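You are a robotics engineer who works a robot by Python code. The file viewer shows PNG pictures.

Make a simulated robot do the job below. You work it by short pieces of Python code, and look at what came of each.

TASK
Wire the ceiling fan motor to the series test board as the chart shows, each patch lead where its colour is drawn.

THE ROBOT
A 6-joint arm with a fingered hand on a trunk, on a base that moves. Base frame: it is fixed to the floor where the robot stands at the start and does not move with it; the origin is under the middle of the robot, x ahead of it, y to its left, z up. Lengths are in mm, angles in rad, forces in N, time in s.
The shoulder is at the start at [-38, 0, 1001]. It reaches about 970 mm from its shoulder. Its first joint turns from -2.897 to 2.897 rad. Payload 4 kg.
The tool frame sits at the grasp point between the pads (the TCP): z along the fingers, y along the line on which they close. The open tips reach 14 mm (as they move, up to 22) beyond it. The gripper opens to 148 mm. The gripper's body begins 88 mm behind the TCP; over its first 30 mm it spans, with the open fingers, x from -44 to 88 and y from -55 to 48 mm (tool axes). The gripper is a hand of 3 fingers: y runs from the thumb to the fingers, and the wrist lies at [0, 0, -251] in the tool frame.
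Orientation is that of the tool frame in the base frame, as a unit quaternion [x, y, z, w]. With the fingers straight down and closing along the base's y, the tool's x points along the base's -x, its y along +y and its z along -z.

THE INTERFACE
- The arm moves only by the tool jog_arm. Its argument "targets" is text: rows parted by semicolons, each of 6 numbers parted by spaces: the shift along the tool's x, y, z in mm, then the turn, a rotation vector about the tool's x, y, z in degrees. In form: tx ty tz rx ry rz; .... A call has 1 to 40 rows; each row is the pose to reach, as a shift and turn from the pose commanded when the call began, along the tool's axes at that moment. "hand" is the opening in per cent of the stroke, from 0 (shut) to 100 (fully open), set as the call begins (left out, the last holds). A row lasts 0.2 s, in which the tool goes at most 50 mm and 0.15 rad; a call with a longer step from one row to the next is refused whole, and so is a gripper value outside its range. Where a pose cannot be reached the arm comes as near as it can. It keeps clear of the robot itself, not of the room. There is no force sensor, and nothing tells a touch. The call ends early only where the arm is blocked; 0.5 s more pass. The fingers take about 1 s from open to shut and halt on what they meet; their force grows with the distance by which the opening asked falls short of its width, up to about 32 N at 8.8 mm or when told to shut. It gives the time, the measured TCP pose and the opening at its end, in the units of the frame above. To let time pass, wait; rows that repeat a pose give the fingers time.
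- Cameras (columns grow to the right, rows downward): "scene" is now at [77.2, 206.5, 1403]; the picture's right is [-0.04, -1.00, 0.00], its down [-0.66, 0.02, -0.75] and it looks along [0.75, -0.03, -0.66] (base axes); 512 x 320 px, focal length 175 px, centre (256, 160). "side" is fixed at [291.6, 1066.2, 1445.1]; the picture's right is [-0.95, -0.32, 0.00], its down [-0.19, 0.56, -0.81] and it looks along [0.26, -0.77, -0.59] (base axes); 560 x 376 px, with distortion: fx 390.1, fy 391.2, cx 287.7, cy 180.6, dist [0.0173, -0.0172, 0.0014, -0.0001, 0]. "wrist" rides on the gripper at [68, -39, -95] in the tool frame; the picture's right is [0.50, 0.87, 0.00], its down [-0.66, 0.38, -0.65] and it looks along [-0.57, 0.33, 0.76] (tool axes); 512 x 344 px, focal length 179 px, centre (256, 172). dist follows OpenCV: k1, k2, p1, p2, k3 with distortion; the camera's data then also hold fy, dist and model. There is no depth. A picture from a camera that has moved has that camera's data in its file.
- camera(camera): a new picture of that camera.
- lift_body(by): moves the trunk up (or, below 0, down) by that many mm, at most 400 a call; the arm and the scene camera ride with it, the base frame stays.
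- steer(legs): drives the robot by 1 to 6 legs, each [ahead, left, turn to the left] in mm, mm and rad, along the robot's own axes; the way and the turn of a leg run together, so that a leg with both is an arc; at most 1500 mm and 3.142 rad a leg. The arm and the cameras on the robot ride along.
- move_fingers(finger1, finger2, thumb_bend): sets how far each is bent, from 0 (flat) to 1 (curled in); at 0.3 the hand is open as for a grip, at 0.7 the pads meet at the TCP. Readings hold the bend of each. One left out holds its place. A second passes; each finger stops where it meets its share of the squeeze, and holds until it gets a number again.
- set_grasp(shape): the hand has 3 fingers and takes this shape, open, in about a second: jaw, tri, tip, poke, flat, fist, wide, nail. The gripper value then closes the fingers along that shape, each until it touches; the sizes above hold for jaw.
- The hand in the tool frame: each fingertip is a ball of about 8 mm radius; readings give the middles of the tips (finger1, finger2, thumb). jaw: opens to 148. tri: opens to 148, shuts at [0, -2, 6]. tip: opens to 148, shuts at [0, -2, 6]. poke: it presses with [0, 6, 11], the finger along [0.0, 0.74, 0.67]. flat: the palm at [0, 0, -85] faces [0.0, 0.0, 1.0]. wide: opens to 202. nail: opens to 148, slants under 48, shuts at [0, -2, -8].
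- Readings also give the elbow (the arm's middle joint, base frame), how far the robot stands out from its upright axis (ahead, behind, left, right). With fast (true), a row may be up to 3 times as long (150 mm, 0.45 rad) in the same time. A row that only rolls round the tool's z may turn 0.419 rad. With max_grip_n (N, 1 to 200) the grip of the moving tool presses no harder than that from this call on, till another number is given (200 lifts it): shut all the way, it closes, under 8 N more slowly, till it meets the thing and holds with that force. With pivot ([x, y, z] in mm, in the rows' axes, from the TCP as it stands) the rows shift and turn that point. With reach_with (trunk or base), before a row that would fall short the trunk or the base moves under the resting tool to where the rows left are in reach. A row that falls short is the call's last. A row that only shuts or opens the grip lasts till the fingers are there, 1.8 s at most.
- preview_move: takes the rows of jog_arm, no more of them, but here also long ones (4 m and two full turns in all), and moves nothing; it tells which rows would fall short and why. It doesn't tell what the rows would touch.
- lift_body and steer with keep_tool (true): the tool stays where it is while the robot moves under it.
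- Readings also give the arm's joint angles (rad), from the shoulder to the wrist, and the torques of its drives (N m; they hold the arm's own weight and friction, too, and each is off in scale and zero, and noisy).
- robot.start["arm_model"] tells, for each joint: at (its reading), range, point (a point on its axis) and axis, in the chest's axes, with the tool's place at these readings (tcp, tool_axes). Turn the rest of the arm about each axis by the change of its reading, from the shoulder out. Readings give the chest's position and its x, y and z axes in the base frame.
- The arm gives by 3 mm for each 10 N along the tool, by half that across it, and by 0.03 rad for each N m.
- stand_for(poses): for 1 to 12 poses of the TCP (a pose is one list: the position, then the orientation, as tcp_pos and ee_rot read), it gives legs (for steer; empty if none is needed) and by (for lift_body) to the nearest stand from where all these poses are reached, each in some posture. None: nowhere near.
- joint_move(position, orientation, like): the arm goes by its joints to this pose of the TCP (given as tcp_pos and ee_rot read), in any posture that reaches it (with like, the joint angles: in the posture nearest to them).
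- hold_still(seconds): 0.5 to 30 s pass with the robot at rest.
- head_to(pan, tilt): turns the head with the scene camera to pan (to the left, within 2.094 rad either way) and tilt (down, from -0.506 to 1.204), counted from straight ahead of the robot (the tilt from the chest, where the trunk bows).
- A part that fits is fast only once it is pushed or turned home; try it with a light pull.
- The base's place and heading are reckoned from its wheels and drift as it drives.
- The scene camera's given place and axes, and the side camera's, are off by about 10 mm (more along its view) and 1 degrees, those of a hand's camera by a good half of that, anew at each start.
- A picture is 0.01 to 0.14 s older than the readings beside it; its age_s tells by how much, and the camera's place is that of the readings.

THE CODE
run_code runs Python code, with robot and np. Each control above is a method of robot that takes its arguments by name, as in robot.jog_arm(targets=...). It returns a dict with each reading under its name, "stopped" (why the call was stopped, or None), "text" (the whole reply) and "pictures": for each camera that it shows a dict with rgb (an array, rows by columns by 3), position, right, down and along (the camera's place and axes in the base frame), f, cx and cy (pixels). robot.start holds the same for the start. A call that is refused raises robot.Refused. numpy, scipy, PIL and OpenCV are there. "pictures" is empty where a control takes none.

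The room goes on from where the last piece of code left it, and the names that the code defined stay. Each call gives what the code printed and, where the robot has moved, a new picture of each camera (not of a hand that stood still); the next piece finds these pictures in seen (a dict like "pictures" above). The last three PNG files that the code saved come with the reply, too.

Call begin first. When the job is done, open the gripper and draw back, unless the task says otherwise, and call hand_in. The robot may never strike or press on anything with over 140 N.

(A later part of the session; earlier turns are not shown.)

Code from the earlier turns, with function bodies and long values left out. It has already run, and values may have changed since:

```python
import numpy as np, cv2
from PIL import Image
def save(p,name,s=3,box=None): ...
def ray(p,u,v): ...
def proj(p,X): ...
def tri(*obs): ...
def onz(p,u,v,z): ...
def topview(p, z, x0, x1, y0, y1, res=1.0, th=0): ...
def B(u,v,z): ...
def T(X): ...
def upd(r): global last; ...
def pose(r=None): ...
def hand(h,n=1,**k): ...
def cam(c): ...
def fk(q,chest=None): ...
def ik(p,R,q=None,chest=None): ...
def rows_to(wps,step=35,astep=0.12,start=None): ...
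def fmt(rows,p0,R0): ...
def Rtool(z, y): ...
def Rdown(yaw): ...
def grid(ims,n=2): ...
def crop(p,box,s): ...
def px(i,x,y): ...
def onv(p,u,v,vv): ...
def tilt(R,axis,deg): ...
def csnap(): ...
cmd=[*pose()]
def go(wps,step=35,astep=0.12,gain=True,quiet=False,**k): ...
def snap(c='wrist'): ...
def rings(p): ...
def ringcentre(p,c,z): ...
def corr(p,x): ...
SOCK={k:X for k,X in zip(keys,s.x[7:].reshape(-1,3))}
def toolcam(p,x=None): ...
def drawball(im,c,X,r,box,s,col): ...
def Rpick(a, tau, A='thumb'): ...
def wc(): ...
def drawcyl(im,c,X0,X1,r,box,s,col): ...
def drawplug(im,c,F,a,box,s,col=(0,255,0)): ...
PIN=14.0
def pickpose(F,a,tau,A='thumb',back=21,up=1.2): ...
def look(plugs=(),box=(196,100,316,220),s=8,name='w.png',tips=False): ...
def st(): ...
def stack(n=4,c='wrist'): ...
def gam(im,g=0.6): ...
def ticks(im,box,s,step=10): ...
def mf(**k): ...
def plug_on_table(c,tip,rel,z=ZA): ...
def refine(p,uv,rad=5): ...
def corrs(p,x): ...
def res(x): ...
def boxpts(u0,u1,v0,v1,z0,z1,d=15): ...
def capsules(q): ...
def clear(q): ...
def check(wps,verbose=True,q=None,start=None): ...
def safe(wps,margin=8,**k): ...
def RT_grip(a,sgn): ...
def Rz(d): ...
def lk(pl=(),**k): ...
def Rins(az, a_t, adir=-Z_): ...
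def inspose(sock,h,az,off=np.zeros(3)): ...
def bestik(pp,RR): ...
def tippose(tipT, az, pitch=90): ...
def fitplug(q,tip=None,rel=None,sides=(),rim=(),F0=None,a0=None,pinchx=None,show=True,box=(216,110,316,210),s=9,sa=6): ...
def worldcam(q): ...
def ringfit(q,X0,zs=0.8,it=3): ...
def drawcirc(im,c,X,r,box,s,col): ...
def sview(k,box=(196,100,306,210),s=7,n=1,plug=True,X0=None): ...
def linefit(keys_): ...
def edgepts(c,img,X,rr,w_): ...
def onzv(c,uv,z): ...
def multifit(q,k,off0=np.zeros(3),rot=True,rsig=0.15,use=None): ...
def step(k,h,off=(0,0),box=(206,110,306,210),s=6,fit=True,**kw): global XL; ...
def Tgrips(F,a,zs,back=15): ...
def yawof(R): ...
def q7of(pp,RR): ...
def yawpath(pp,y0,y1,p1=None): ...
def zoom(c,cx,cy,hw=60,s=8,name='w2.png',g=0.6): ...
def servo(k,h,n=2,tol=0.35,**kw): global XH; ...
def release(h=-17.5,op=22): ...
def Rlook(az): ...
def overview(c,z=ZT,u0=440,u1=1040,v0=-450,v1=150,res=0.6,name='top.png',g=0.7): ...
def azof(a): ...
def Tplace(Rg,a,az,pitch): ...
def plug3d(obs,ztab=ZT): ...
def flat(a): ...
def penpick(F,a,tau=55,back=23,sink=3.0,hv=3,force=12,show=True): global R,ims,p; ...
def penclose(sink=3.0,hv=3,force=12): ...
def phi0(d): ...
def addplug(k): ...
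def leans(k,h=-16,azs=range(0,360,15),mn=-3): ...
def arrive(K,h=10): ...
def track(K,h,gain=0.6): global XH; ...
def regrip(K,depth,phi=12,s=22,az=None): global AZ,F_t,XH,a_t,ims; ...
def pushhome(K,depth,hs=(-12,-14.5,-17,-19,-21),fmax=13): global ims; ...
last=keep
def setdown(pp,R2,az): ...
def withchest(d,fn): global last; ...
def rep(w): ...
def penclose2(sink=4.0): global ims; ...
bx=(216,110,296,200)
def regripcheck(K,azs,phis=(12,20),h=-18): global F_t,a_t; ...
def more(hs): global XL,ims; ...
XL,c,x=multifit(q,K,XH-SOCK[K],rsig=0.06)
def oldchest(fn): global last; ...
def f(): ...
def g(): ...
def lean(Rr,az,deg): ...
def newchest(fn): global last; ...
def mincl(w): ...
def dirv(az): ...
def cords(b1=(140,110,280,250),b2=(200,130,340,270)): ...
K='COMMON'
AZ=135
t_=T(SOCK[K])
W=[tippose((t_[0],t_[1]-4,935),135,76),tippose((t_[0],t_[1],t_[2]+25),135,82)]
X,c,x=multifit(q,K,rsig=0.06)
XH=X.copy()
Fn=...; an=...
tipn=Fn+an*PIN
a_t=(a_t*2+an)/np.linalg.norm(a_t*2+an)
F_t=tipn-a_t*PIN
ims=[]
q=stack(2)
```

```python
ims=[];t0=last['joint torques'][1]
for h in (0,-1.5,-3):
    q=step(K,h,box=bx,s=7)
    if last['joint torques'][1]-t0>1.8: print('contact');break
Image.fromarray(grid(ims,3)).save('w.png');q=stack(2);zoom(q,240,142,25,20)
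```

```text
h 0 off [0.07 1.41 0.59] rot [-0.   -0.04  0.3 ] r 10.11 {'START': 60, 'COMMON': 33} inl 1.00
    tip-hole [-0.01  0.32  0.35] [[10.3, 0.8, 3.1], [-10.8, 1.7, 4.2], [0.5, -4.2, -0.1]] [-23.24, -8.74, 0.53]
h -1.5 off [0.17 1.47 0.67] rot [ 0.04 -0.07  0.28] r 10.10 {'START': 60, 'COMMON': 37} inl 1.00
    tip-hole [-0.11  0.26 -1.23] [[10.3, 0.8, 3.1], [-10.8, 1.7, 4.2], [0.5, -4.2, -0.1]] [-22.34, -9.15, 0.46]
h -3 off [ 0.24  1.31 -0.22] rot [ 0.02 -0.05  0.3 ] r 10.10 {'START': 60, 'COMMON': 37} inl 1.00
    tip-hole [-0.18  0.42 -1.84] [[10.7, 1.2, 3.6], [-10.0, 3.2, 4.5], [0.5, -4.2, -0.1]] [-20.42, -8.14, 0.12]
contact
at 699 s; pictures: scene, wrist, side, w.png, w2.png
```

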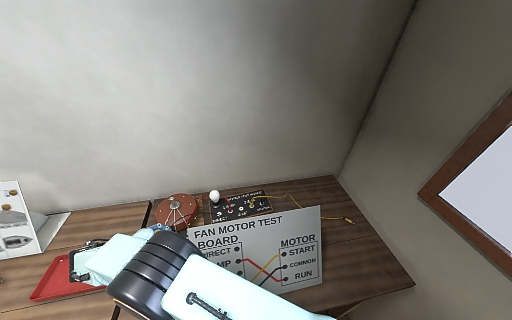

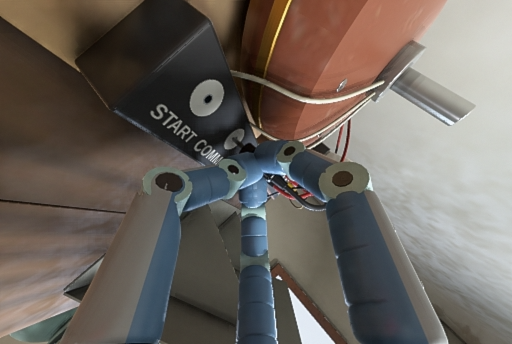

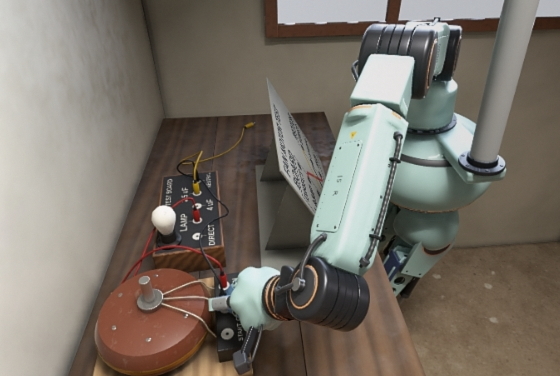

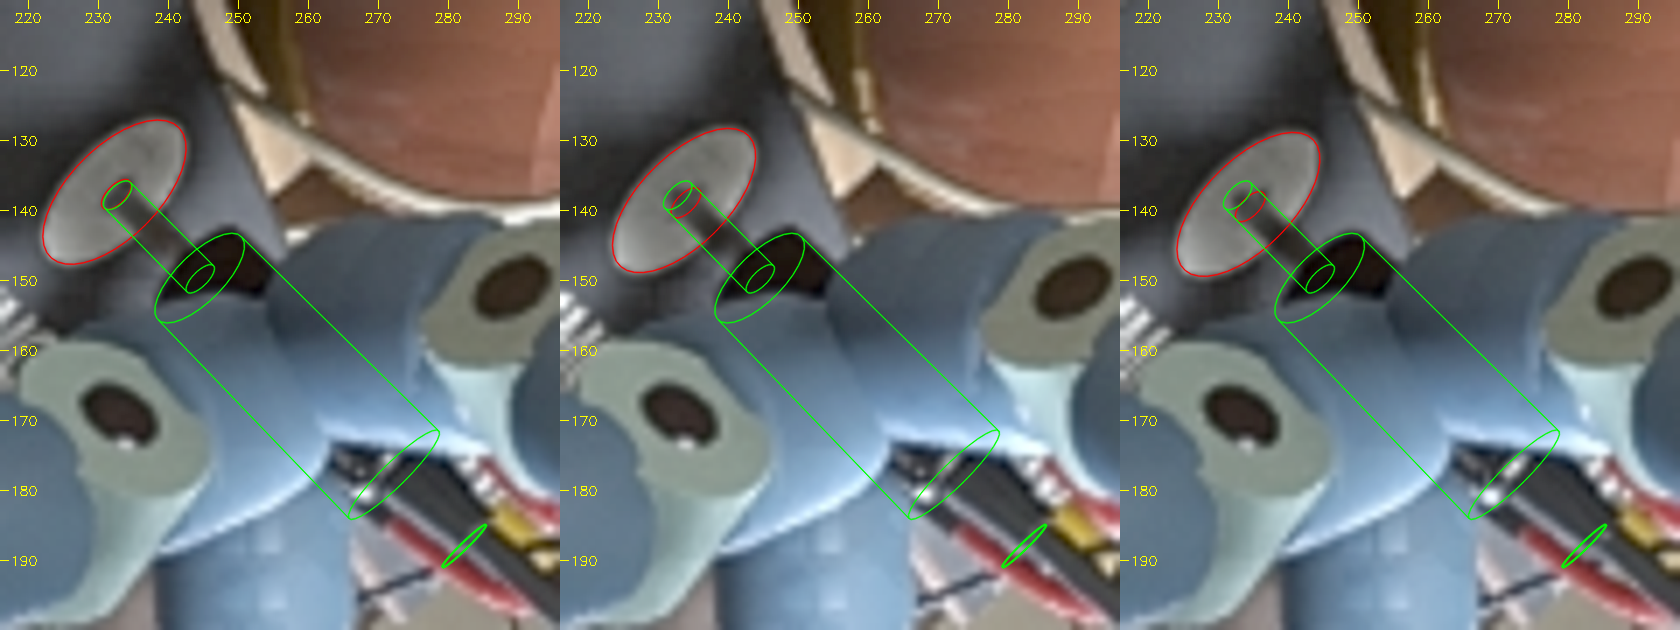

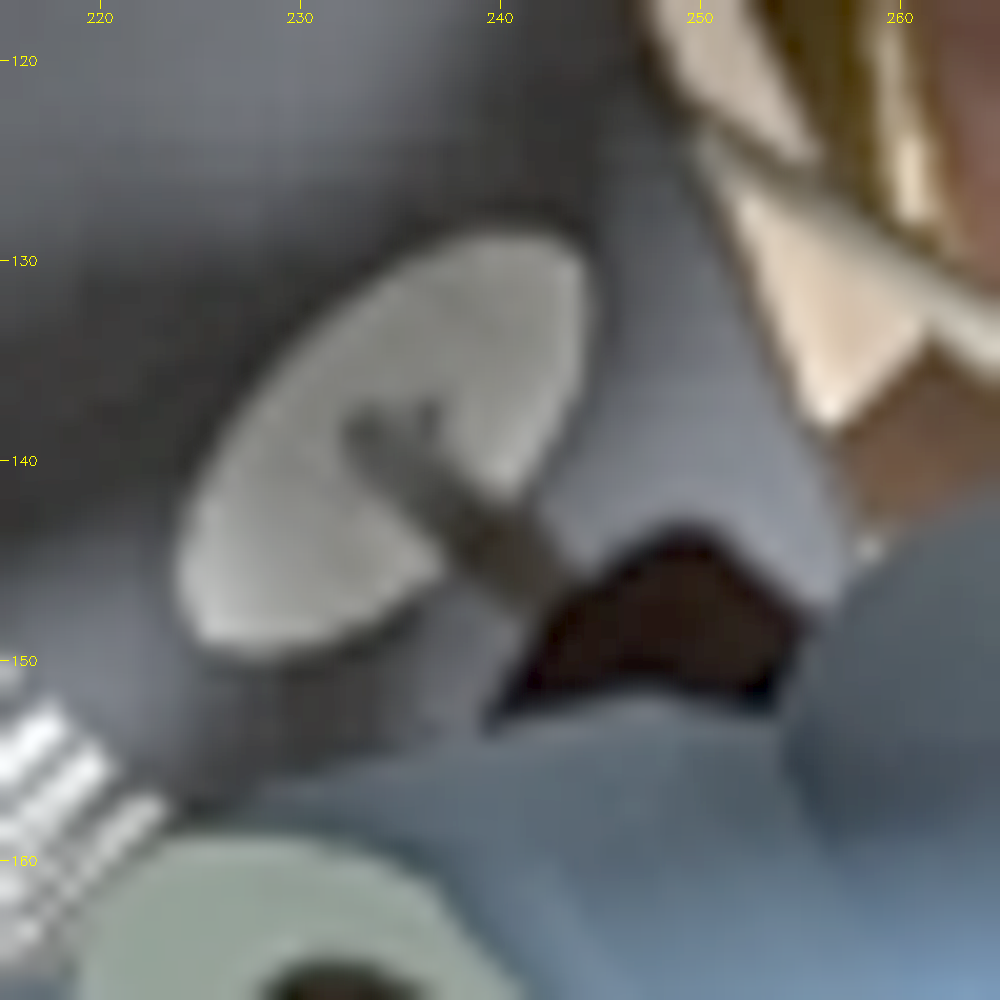

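```python
cw=worldcam(q);Ptip=onz(cw,232.7,138.2,XL[2]);print('tip-hole on ring',T(Ptip-XL))
tip_new=cmd[1].T@(Ptip-cmd[0]);print(tip_new,F_t+a_t*PIN)
go(inspose(XH,1.0,AZ),step=2,gain=False,quiet=True)
tipm=(F_t+a_t*PIN)*0.12+tip_new*0.88
# new axis through the tip and the relief end's ray
tc=toolcam(q);o,dd=ray(tc,283.6,186.8)
ss=np.linspace(80,160,801);Pp=o+ss[:,None]*dd;ll=np.linalg.norm(Pp-tipm,axis=1);i=np.argsort(np.abs(ll-54))[:40]
for j in sorted(i)[::8]:
    an=(tipm-Pp[j])/ll[j];print(ss[j],ll[j],Pp[j],np.degrees(np.arctan2(-an[1],an[2])),np.degrees(np.arcsin(an[0])))
F_t=tipm-a_t*PIN;ims=[]
q=track(K,2.0);q=track(K,0.8)
Image.fromarray(grid(ims,2)).save('w.png');q=stack(2);zoom(q,240,142,25,20)
```

```text
tip-hole on ring [-0.94  3.52  0.  ]
[ -1.33 -19.    31.38] [ -2.96 -18.51  34.64]
114.2 54.23139519292199 [ 5.8  17.08 -8.1 ] 42.09963133935516 -7.754270792732656
115.0 54.027911090430045 [ 5.36 17.47 -7.55] 42.79831920991516 -7.317332368126198
115.80000000000001 53.83554707644331 [ 4.92 17.85 -7.  ] 43.5007611681333 -6.876095040930818
141.0 53.85045147529103 [-8.81 29.92 10.34] 66.32227104043412 7.775929099269427
141.8 54.04370524230555 [-9.24 30.31 10.89] 67.02723650383997 8.2146180595895
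h 2.0 off [0.89 1.63 0.35] rot [ 0.04 -0.05  0.2 ] r 10.11 {'START': 60, 'COMMON': 41} inl 1.00
    tip-hole [-0.84  0.1   2.59] [[10.2, 0.8, 2.9], [-10.0, 3.2, 4.5], [0.2, -4.2, 0.3]] [-23.16, -8.85, 0.49]
h 0.8 off [0.51 1.82 0.96] rot [ 0.04 -0.02  0.2 ] r 10.11 {'START': 60, 'COMMON': 19} inl 1.00
    tip-hole [ 0.05 -0.15  0.43] [[10.2, 0.8, 2.9], [-10.0, 3.2, 4.5], [0.2, -4.2, 0.3]] [-22.91, -9.14, 0.47]
at 701 s; pictures: scene, wrist, side, w.png, w2.png
```

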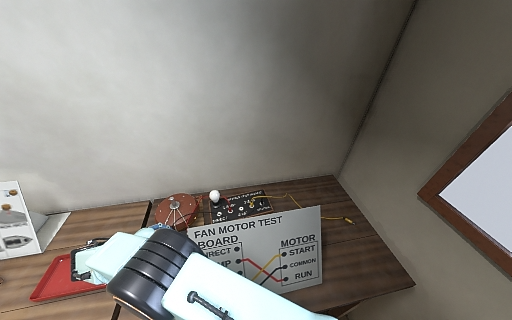

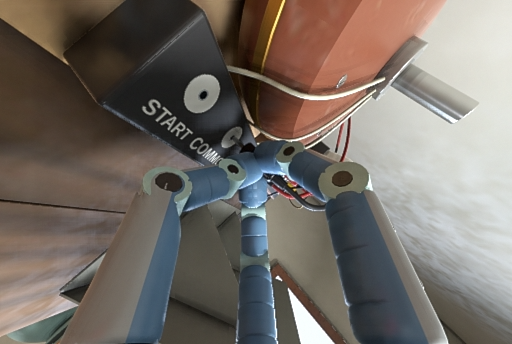

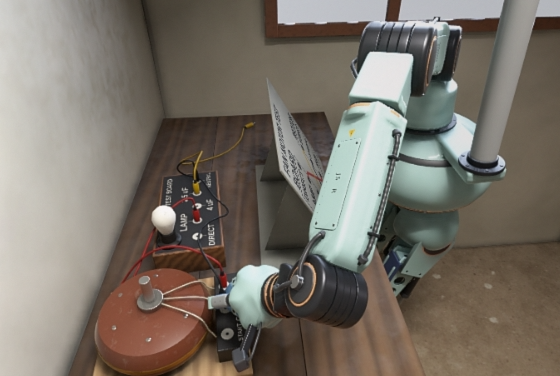

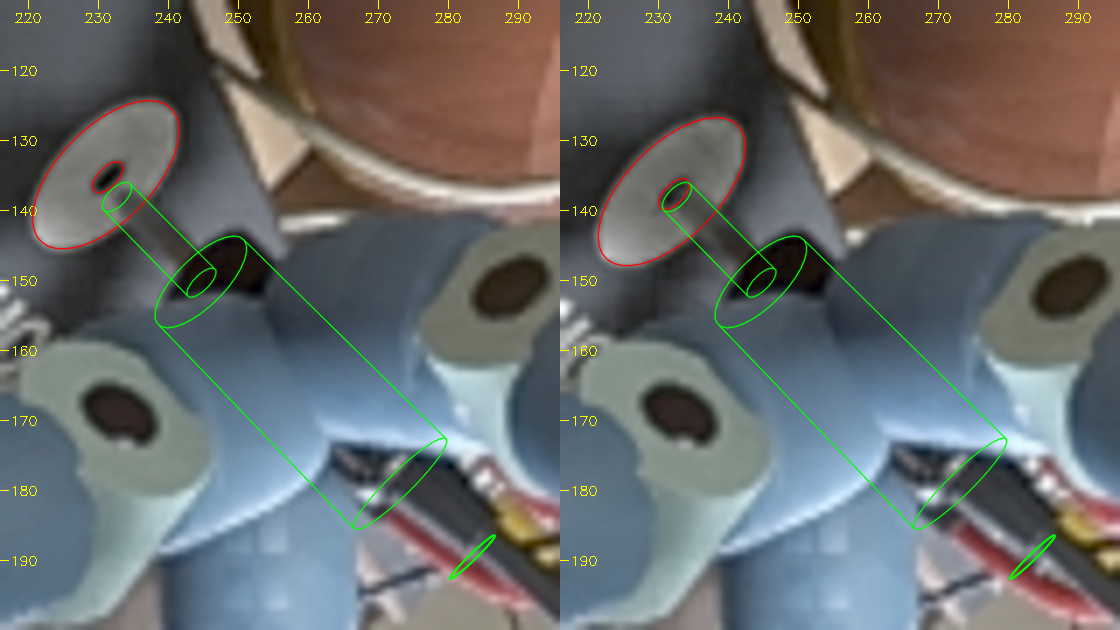

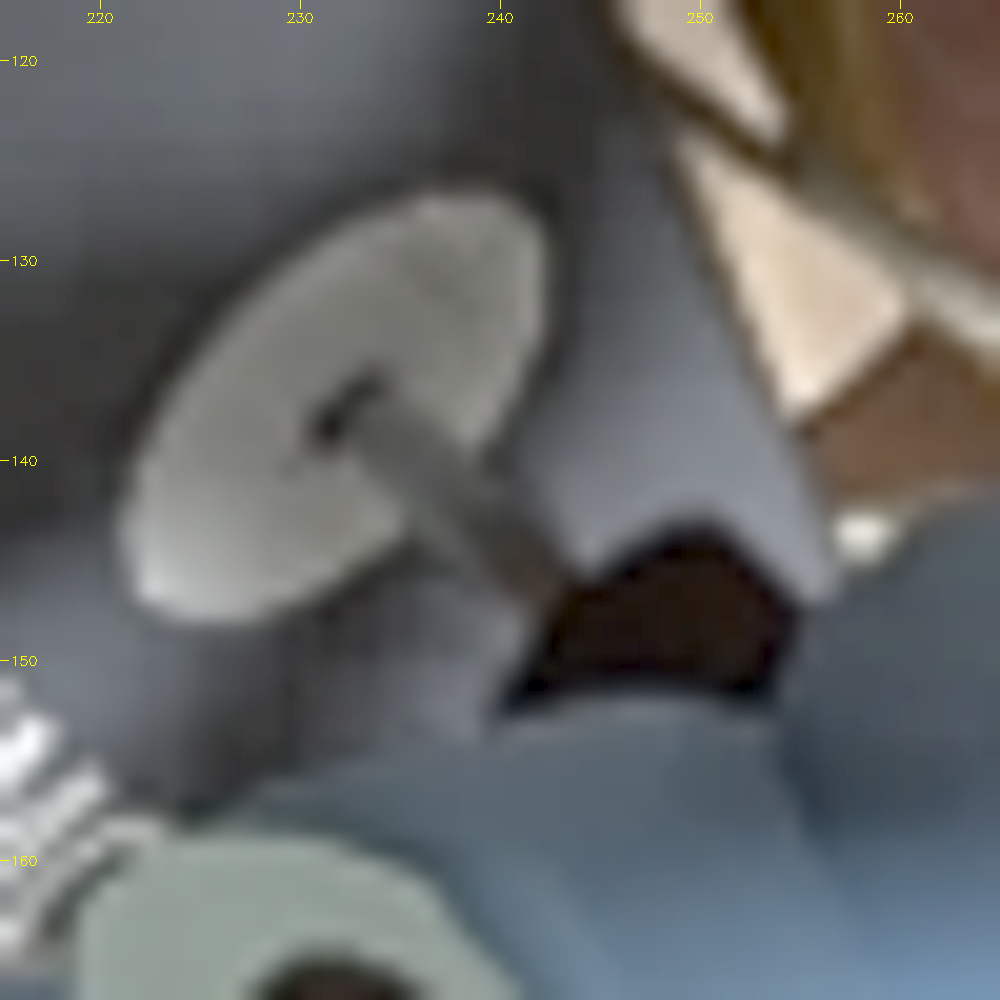

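```python
ims=[];t0=last['joint torques'][1]
for h in (-0.3,-1.6,-3):
    q=step(K,h,box=bx,s=7)
    if last['joint torques'][1]-t0>1.8: print('contact');break
Image.fromarray(grid(ims,3)).save('w.png');q=stack(2);zoom(q,240,142,25,20)
```

```text
h -0.3 off [1.35 1.52 0.94] rot [ 0.04 -0.03  0.22] r 10.11 {'START': 60, 'COMMON': 29} inl 1.00
    tip-hole [-0.82  0.24 -0.43] [[10.2, 0.8, 2.9], [-10.0, 3.2, 4.5], [0.2, -4.2, 0.3]] [-22.81, -8.51, 0.51]
h -1.6 off [0.51 1.97 1.46] rot [ 0.03 -0.03  0.13] r 10.11 {'START': 60, 'COMMON': 17} inl 1.00
    tip-hole [ 0.01 -0.21 -2.25] [[10.2, 0.8, 2.9], [-10.0, 3.2, 4.5], [0.2, -4.2, 0.3]] [-23.03, -9.09, 0.44]
h -3 off [0.48 1.84 0.62] rot [ 0.01 -0.03  0.27] r 10.11 {'START': 60, 'COMMON': 36} inl 1.00
    tip-hole [ 0.05 -0.08 -2.8 ] [[10.2, 0.8, 2.9], [-10.0, 3.2, 4.5], [0.2, -4.2, 0.3]] [-22.11, -8.67, 0.35]
at 702 s; pictures: scene, wrist, side, w.png, w2.png
```

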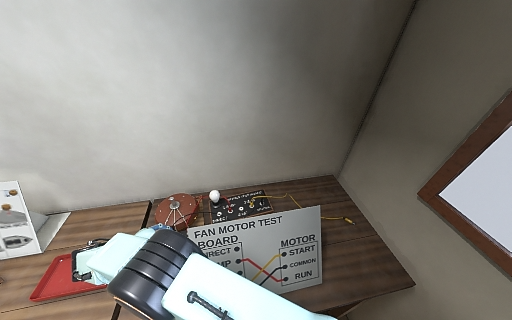

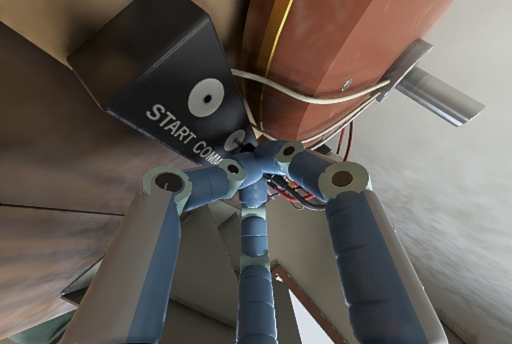

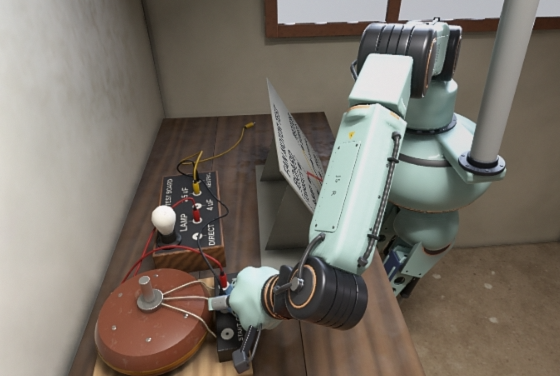

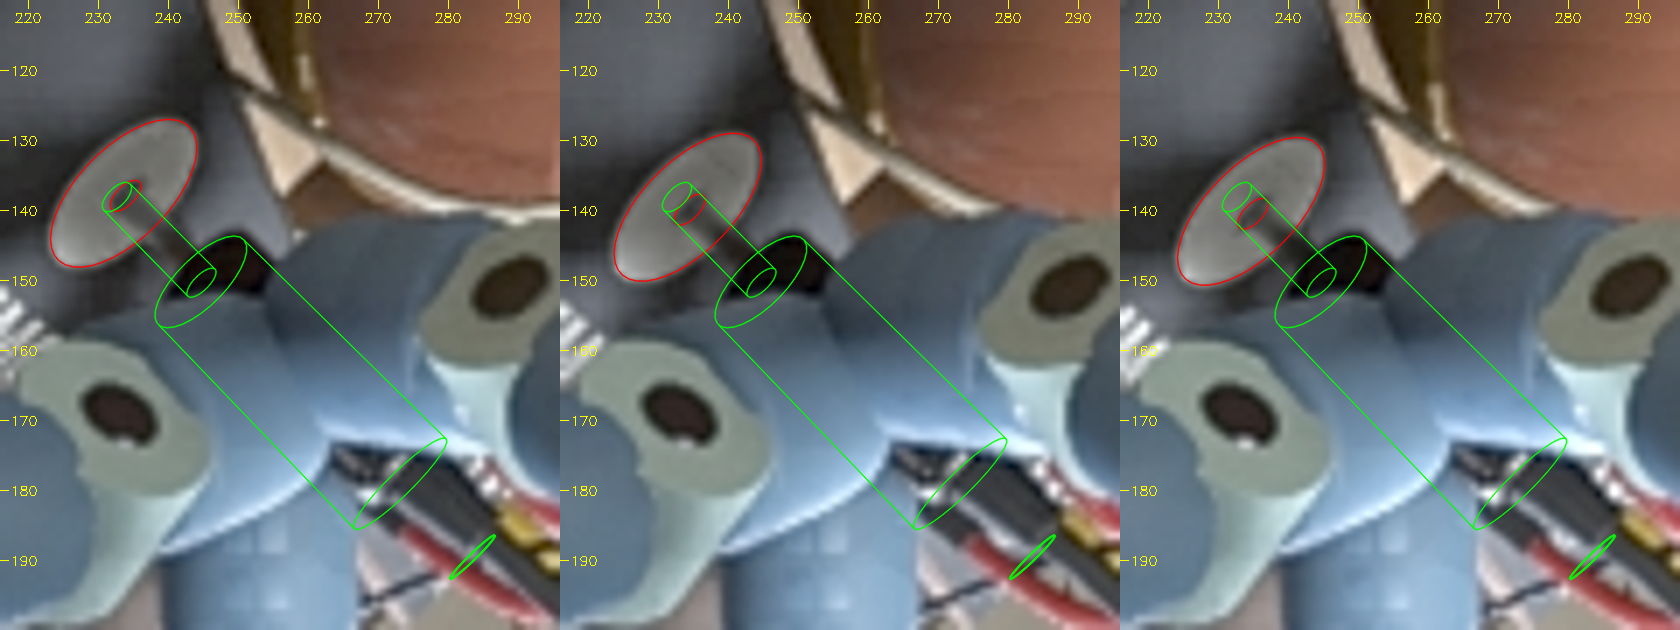

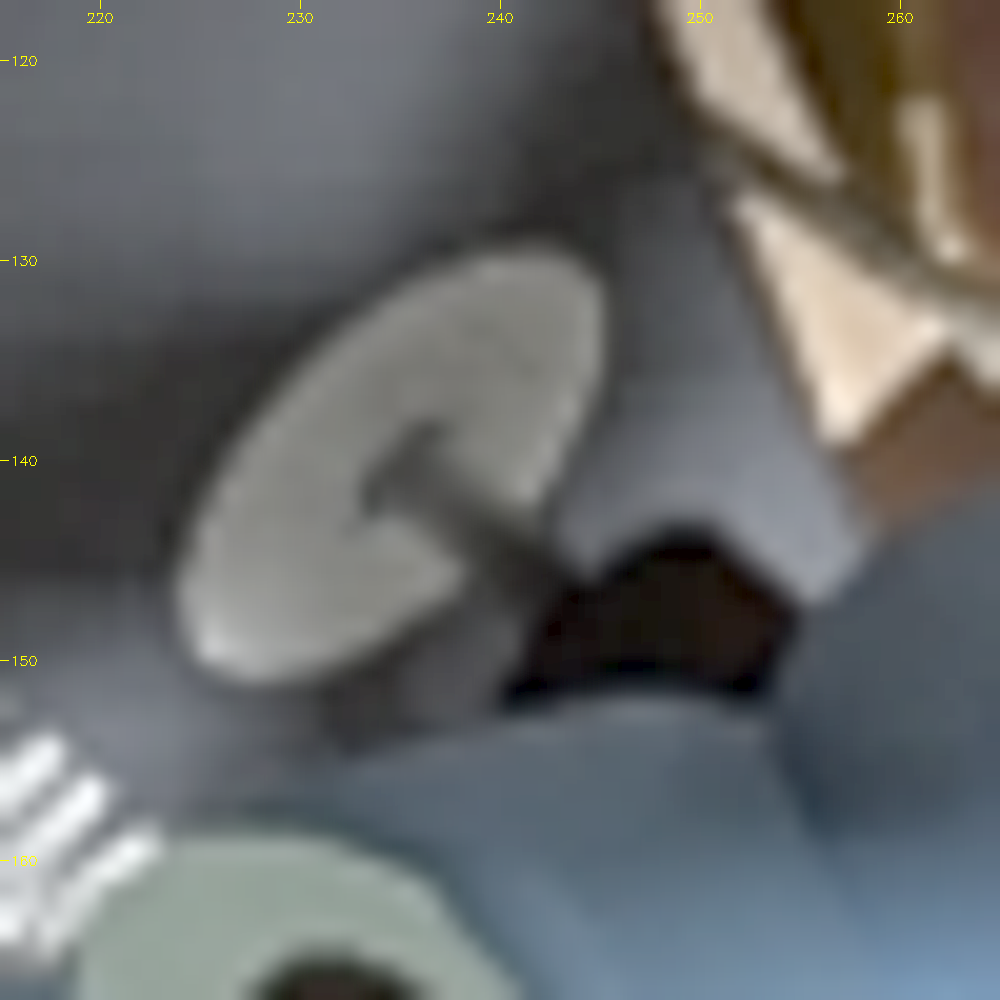

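```python
check(inspose(XH,-12,AZ));ims=[]
for h,o in ((-4.5,0.6),(-6,1.0),(-7.5,1.2),(-9,1.2)):
    q=step(K,h,off=(-0.707*o,0.707*o),box=bx,s=6)
Image.fromarray(grid(ims,2)).save('w.png');q=stack(2);zoom(q,258,158,45,11,g=0.5)
```

```text
ik err 0.0 lim 0.69 [-1.03, 1.21, 0.0, 1.0, -0.93, 1.32, 2.3] {'motor': (10, 'f30'), 'plug_RUN': (27, 'f150')}
h -4.5 off [0.85 1.18 0.38] rot [ 0.   -0.08  0.19] r 10.10 {'START': 60, 'COMMON': 26} inl 1.00
    tip-hole [-0.74  1.01 -4.07] [[10.2, 0.8, 2.9], [-10.0, 3.2, 4.5], [0.2, -4.2, 0.3]] [-21.41, -7.78, 0.17]
h -6 off [ 0.57  0.53 -0.17] rot [-0.03 -0.08  0.16] r 10.11 {'START': 60, 'COMMON': 22} inl 1.00
    tip-hole [-0.75  1.94 -5.02] [[10.2, 0.8, 2.9], [-10.0, 3.2, 4.5], [0.2, -4.2, 0.3]] [-21.06, -8.11, 0.06]
h -7.5 off [ 0.66  0.54 -1.24] rot [-0.06 -0.04  0.16] r 10.12 {'START': 60, 'COMMON': 20} inl 0.99
    tip-hole [-0.98  2.07 -5.45] [[10.2, 0.8, 2.9], [-10.0, 3.2, 4.5], [0.3, -4.2, -0.3]] [-20.03, -7.73, -0.05]
h -9 off [ 0.38  1.63 -0.44] rot [ 0.07 -0.03 -0.  ] r 10.10 {'START': 60} inl 1.00
    tip-hole [-0.71  0.98 -7.75] [[10.2, 0.8, 2.9], [-10.0, 3.2, 4.5], [0.3, -4.2, -0.3]] [-21.12, -8.12, 0.1]
at 705 s; pictures: scene, wrist, side, w.png, w2.png
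```

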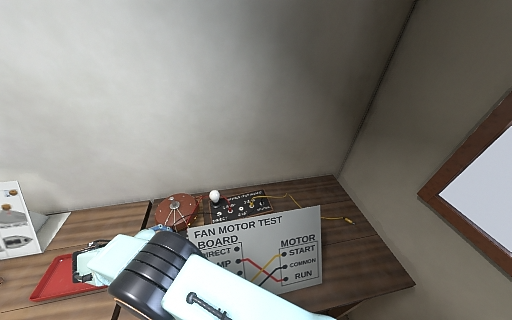

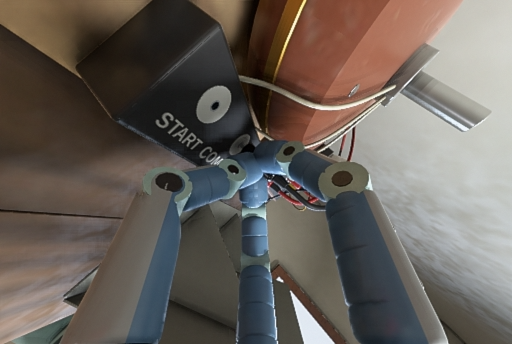

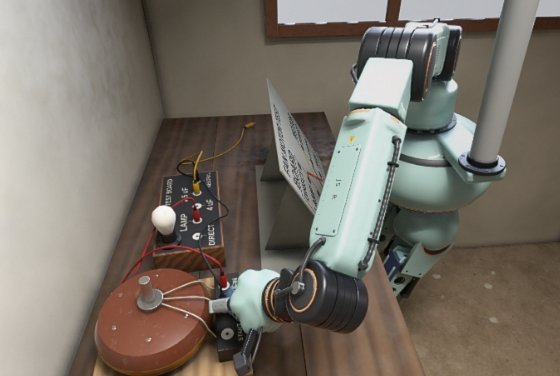

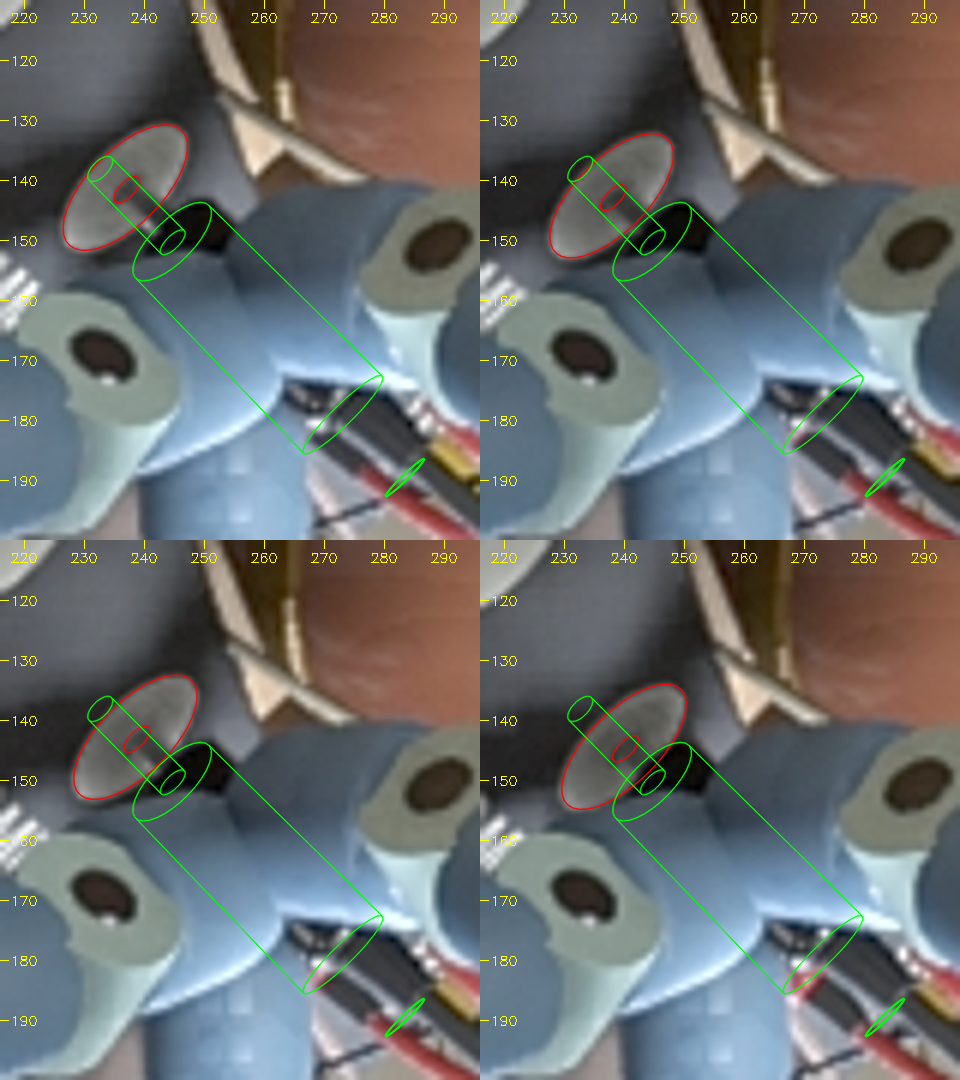

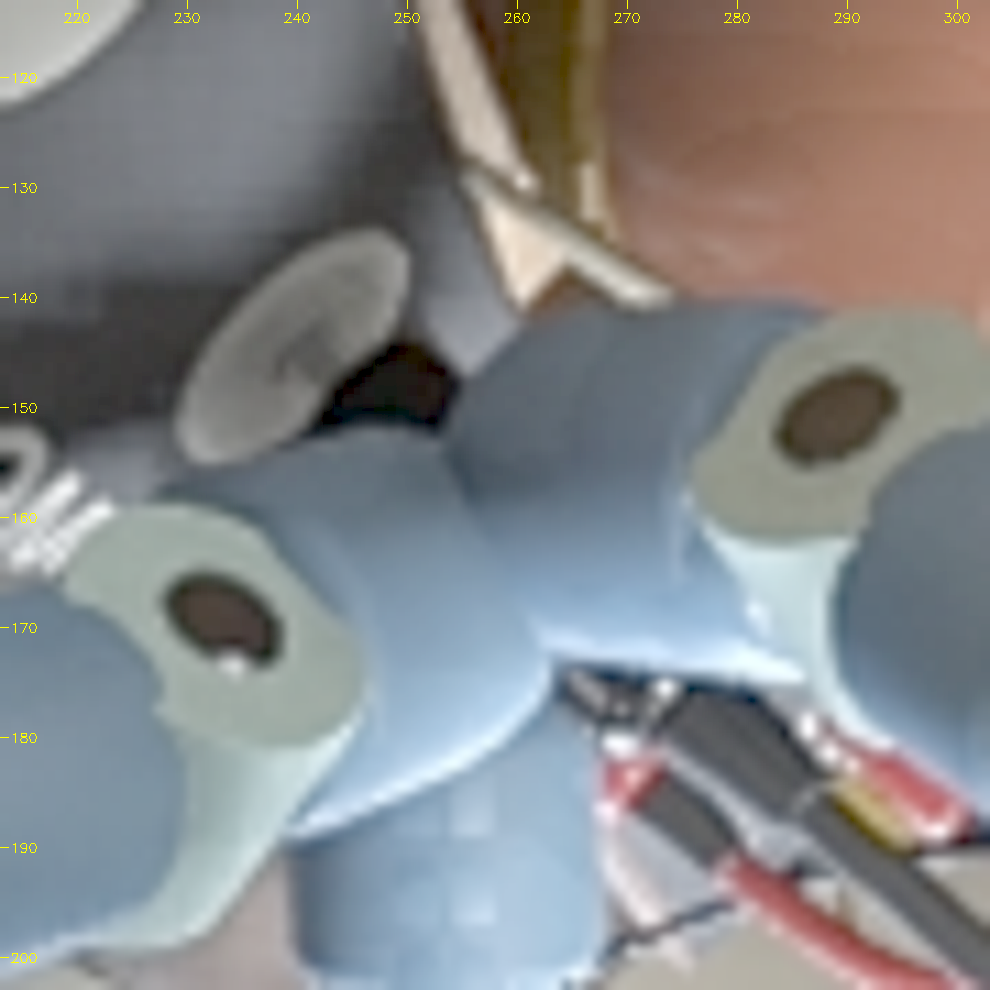

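```python
ims=[]
for h,o in ((-10.5,1.0),(-12,1.0)):
    q=step(K,h,off=(-0.707*o,0.707*o),box=bx,s=6)
Image.fromarray(grid(ims,2)).save('w.png');q=stack(2);zoom(q,258,158,45,11,g=0.5)
regripcheck(K,(120,135,150),h=-16)
```

```text
h -10.5 off [ 0.64  1.44 -1.74] rot [ 0.07 -0.02 -0.  ] r 10.10 {'START': 60} inl 1.00
    tip-hole [-0.82  1.03 -7.95] [[10.2, 0.8, 2.9], [-10.0, 3.2, 4.5], [0.3, -4.2, -0.3]] [-19.97, -7.59, -0.08]
h -12 off [ 1.18  1.08 -1.15] rot [ 0.08 -0.03 -0.01] r 10.10 {'START': 60} inl 1.00
    tip-hole [ -1.36   1.39 -10.04] [[10.5, 0.7, 3.5], [-10.0, 3.2, 4.5], [0.3, -4.2, -0.3]] [-20.0, -7.39, -0.29]
12 120 0.0 [1.11, -0.3, 1.04, 2.01] {'motor': (-2, 'f30'), 'plug_RUN': (18, 'f150')}
12 135 0.0 [1.19, -0.33, 0.94, 1.79] {'motor': (0, 'f30'), 'plug_RUN': (11, 'f150')}
12 150 0.0 [1.27, -0.35, 0.85, 1.55] {'motor': (2, 'f30'), 'plug_RUN': (3, 'f150')}
20 120 0.0 [1.03, -0.43, 1.14, 2.11] {'motor': (-1, 'f30'), 'plug_RUN': (19, 'f150')}
20 135 0.0 [1.18, -0.5, 0.99, 1.93] {'motor': (2, 'f30'), 'plug_RUN': (14, 'f150')}
20 150 0.0 [1.31, -0.55, 0.84, 1.75] {'motor': (5, 'f30'), 'plug_RUN': (7, 'f150')}
at 705 s; pictures: scene, wrist, side, w.png, w2.png
```

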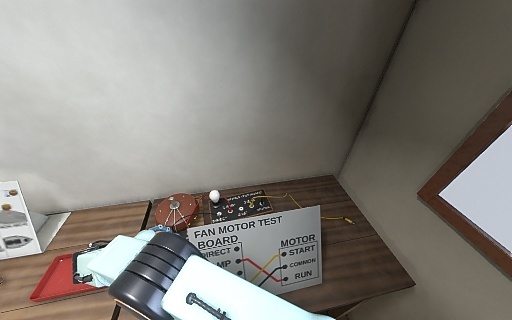

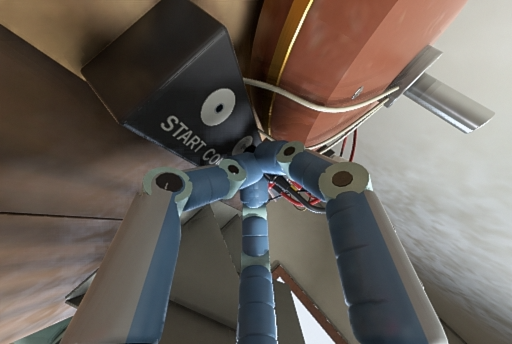

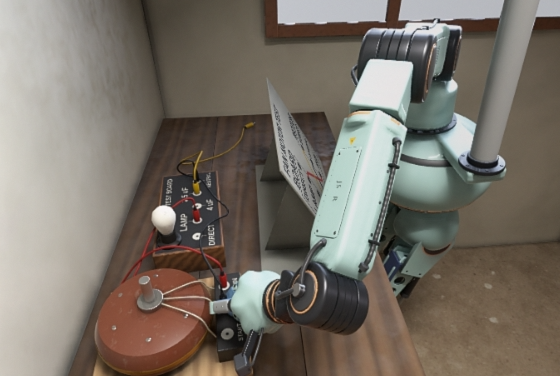

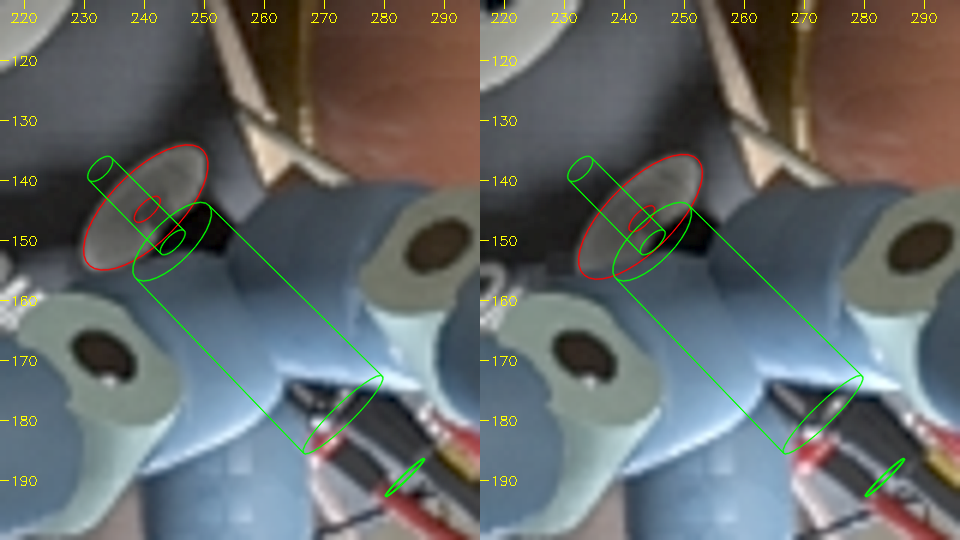

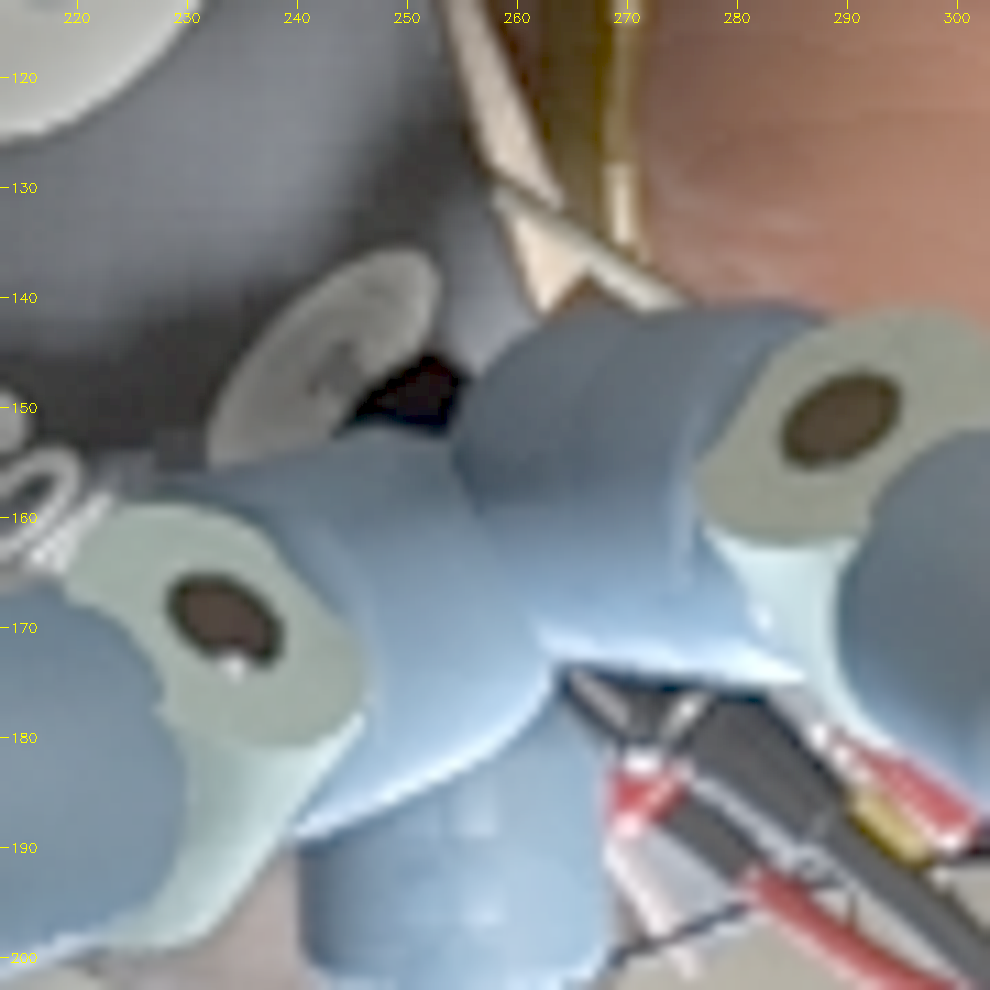

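```python
go(inspose(XH,-10.5,AZ,B(-0.5,0.5,0)),step=2,gain=False,quiet=True)
XH=SOCK[K]+B(0.6,1.4,0.5)
hand(19,4);q=stack(2);i0=zoom(q,258,158,45,8,g=0.5,name=None)
a_t=phi0(15);F_t=np.array([0,0.3,6])+22*a_t;AZ=138
w=inspose(XH,-7,AZ);check(w);safe(w,step=3,astep=0.05,margin=0,gain=False,quiet=True);ims=[]
q=step(K,-7,box=(213,113,303,203),s=8)
Image.fromarray(np.hstack([i0,ims[0]])).save('w2.png')
```

```text
ik err 0.0 lim 0.76 [-0.84, 0.97, 0.0, 1.2, -0.4, 0.95, 1.8] {'shaft': (49, 'f30'), 'motor': (5, 'f30'), 'plug_RUN': (13, 'f150')}
h -7 off [-1.03  0.72 -1.32] rot [-0.08 -0.01  0.28] r 10.15 {'START': 60, 'COMMON': 13, 'RUN': 14} inl 0.99
    tip-hole [ 1.63  0.68 -5.18] [[19.5, 11.5, 6.2], [-18.7, 11.2, 6.6], [0.3, -22.2, 6.3]] [-21.33, -9.19, 0.07]
at 711 s; pictures: scene, wrist, side, w2.png
```

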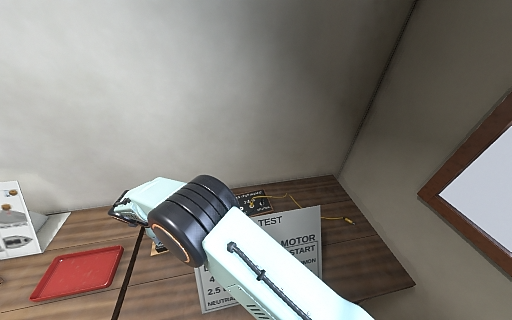

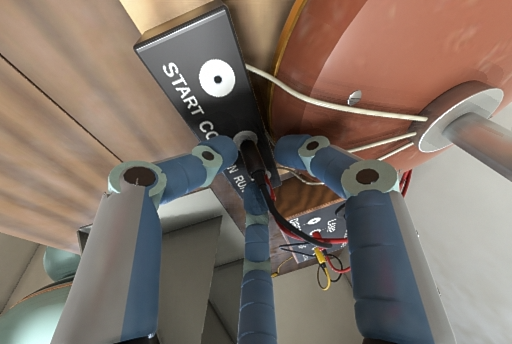

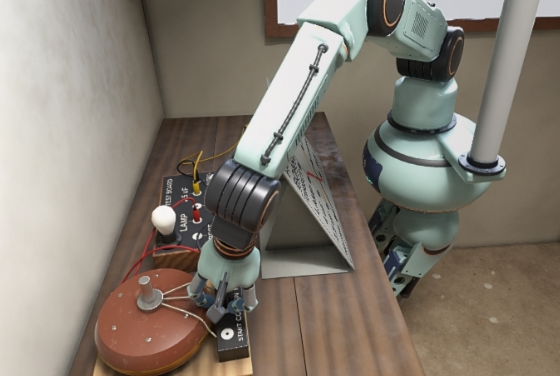

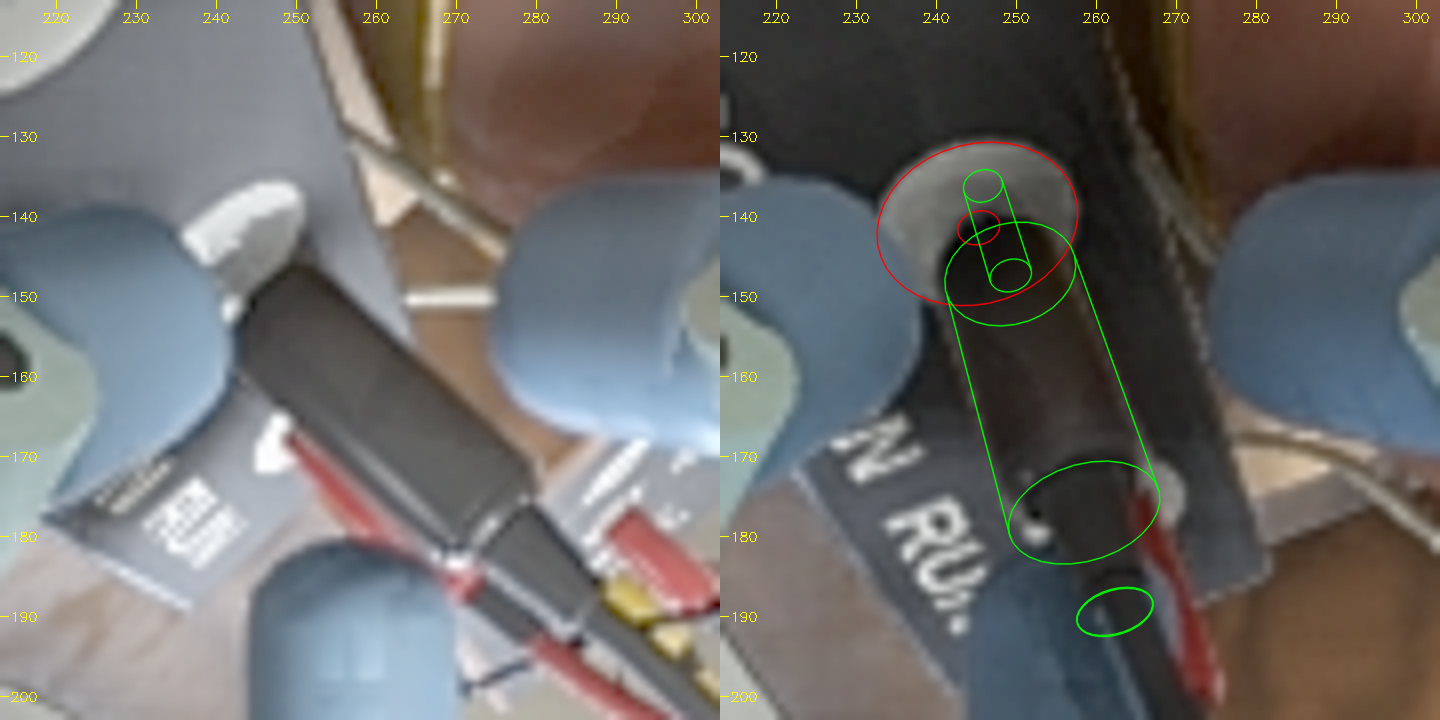

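```python
XH[2]=XL[2]+0.5
h=pushhome(K,6.0,hs=(-8.5,-11,-13.5,-16,-18,-20))
```

```text
h -6.0 off [-0.54  0.1  -0.28] rot [-0.11 -0.02  0.24] r 10.15 {'START': 60, 'COMMON': 15, 'RUN': 15} inl 1.00
    tip-hole [-0.    0.83 -6.53] [[19.5, 11.5, 6.2], [-18.7, 11.2, 6.6], [0.3, -22.2, 6.3]] [-22.25, -8.79, 0.05]
10.5 [0.68, 0.68, 0.68] [[9.5, 5.1, 5.2], [-10.8, 6.3, 5.0], [-0.5, -10.3, 5.2]] [0.2, -23.7, 0.27, -10.46, -0.59, 0.2, 0.01]
h -6.0 off [-0.35  0.23  0.13] rot [ 0.02 -0.    0.  ] r 10.10 {'START': 60} inl 1.00
    tip-hole [-0.2   0.7  -6.94] [[9.5, 5.1, 5.2], [-10.8, 6.3, 5.0], [-0.5, -10.3, 5.2]] [-23.16, -10.43, 0.15]
h -8.5 off [ 0.59  0.54 -2.04] rot [ 0.02  0.01 -0.  ] r 10.10 {'START': 60} inl 1.00
    tip-hole [-1.13  0.39 -7.28] [[9.5, 5.1, 5.2], [-10.8, 6.3, 5.0], [0.3, -9.6, 5.2]] [-21.07, -8.17, 0.14]
   force ~2 N
h -11 off [ 0.38  1.04 -2.71] rot [ 0.01  0.   -0.  ] r 10.10 {'START': 60} inl 1.00
    tip-hole [-0.92 -0.11 -9.1 ] [[9.9, 6.1, 5.0], [-10.4, 7.2, 5.1], [0.3, -9.6, 5.2]] [-18.67, -7.41, 0.14]
   force ~6 N
h -13.5 off [ 0.32  1.   -4.09] rot [ 0.01  0.   -0.  ] r 10.09 {'START': 60} inl 1.00
    tip-hole [ -0.86  -0.07 -10.22] [[9.9, 6.1, 5.0], [-10.4, 7.2, 5.1], [-0.4, -9.1, 3.0]] [-17.23, -5.99, 0.32]
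   force ~8 N
h -16 off [ 0.22  0.39 -4.89] rot [ 0.01  0.   -0.  ] r 10.09 {'START': 60} inl 1.00
    tip-hole [ -0.76   0.54 -11.92] [[9.9, 6.1, 5.0], [-10.4, 7.2, 5.1], [-0.4, -9.1, 3.0]] [-15.8, -4.99, 0.06]
   force ~10 N
h -18 off [ 0.24  0.27 -5.24] rot [-0.12 -0.02  0.27] r 10.12 {'START': 60, 'RUN': 17} inl 0.99
    tip-hole [ -0.78   0.65 -13.58] [[9.9, 6.1, 5.0], [-10.4, 7.2, 5.1], [-0.4, -9.1, 3.0]] [-17.52, -5.21, 0.16]
   force ~7 N
h -20 off [ 0.31  0.4  -5.86] rot [-0.1  -0.02  0.31] r 10.11 {'START': 60, 'RUN': 13} inl 1.00
    tip-hole [ -0.86   0.52 -14.96] [[9.9, 6.1, 5.0], [-10.4, 7.2, 5.1], [-0.4, -9.1, 3.0]] [-15.22, -4.67, 0.1]
   force ~11 N
at 717 s; pictures: scene, wrist, side, w2.png
```

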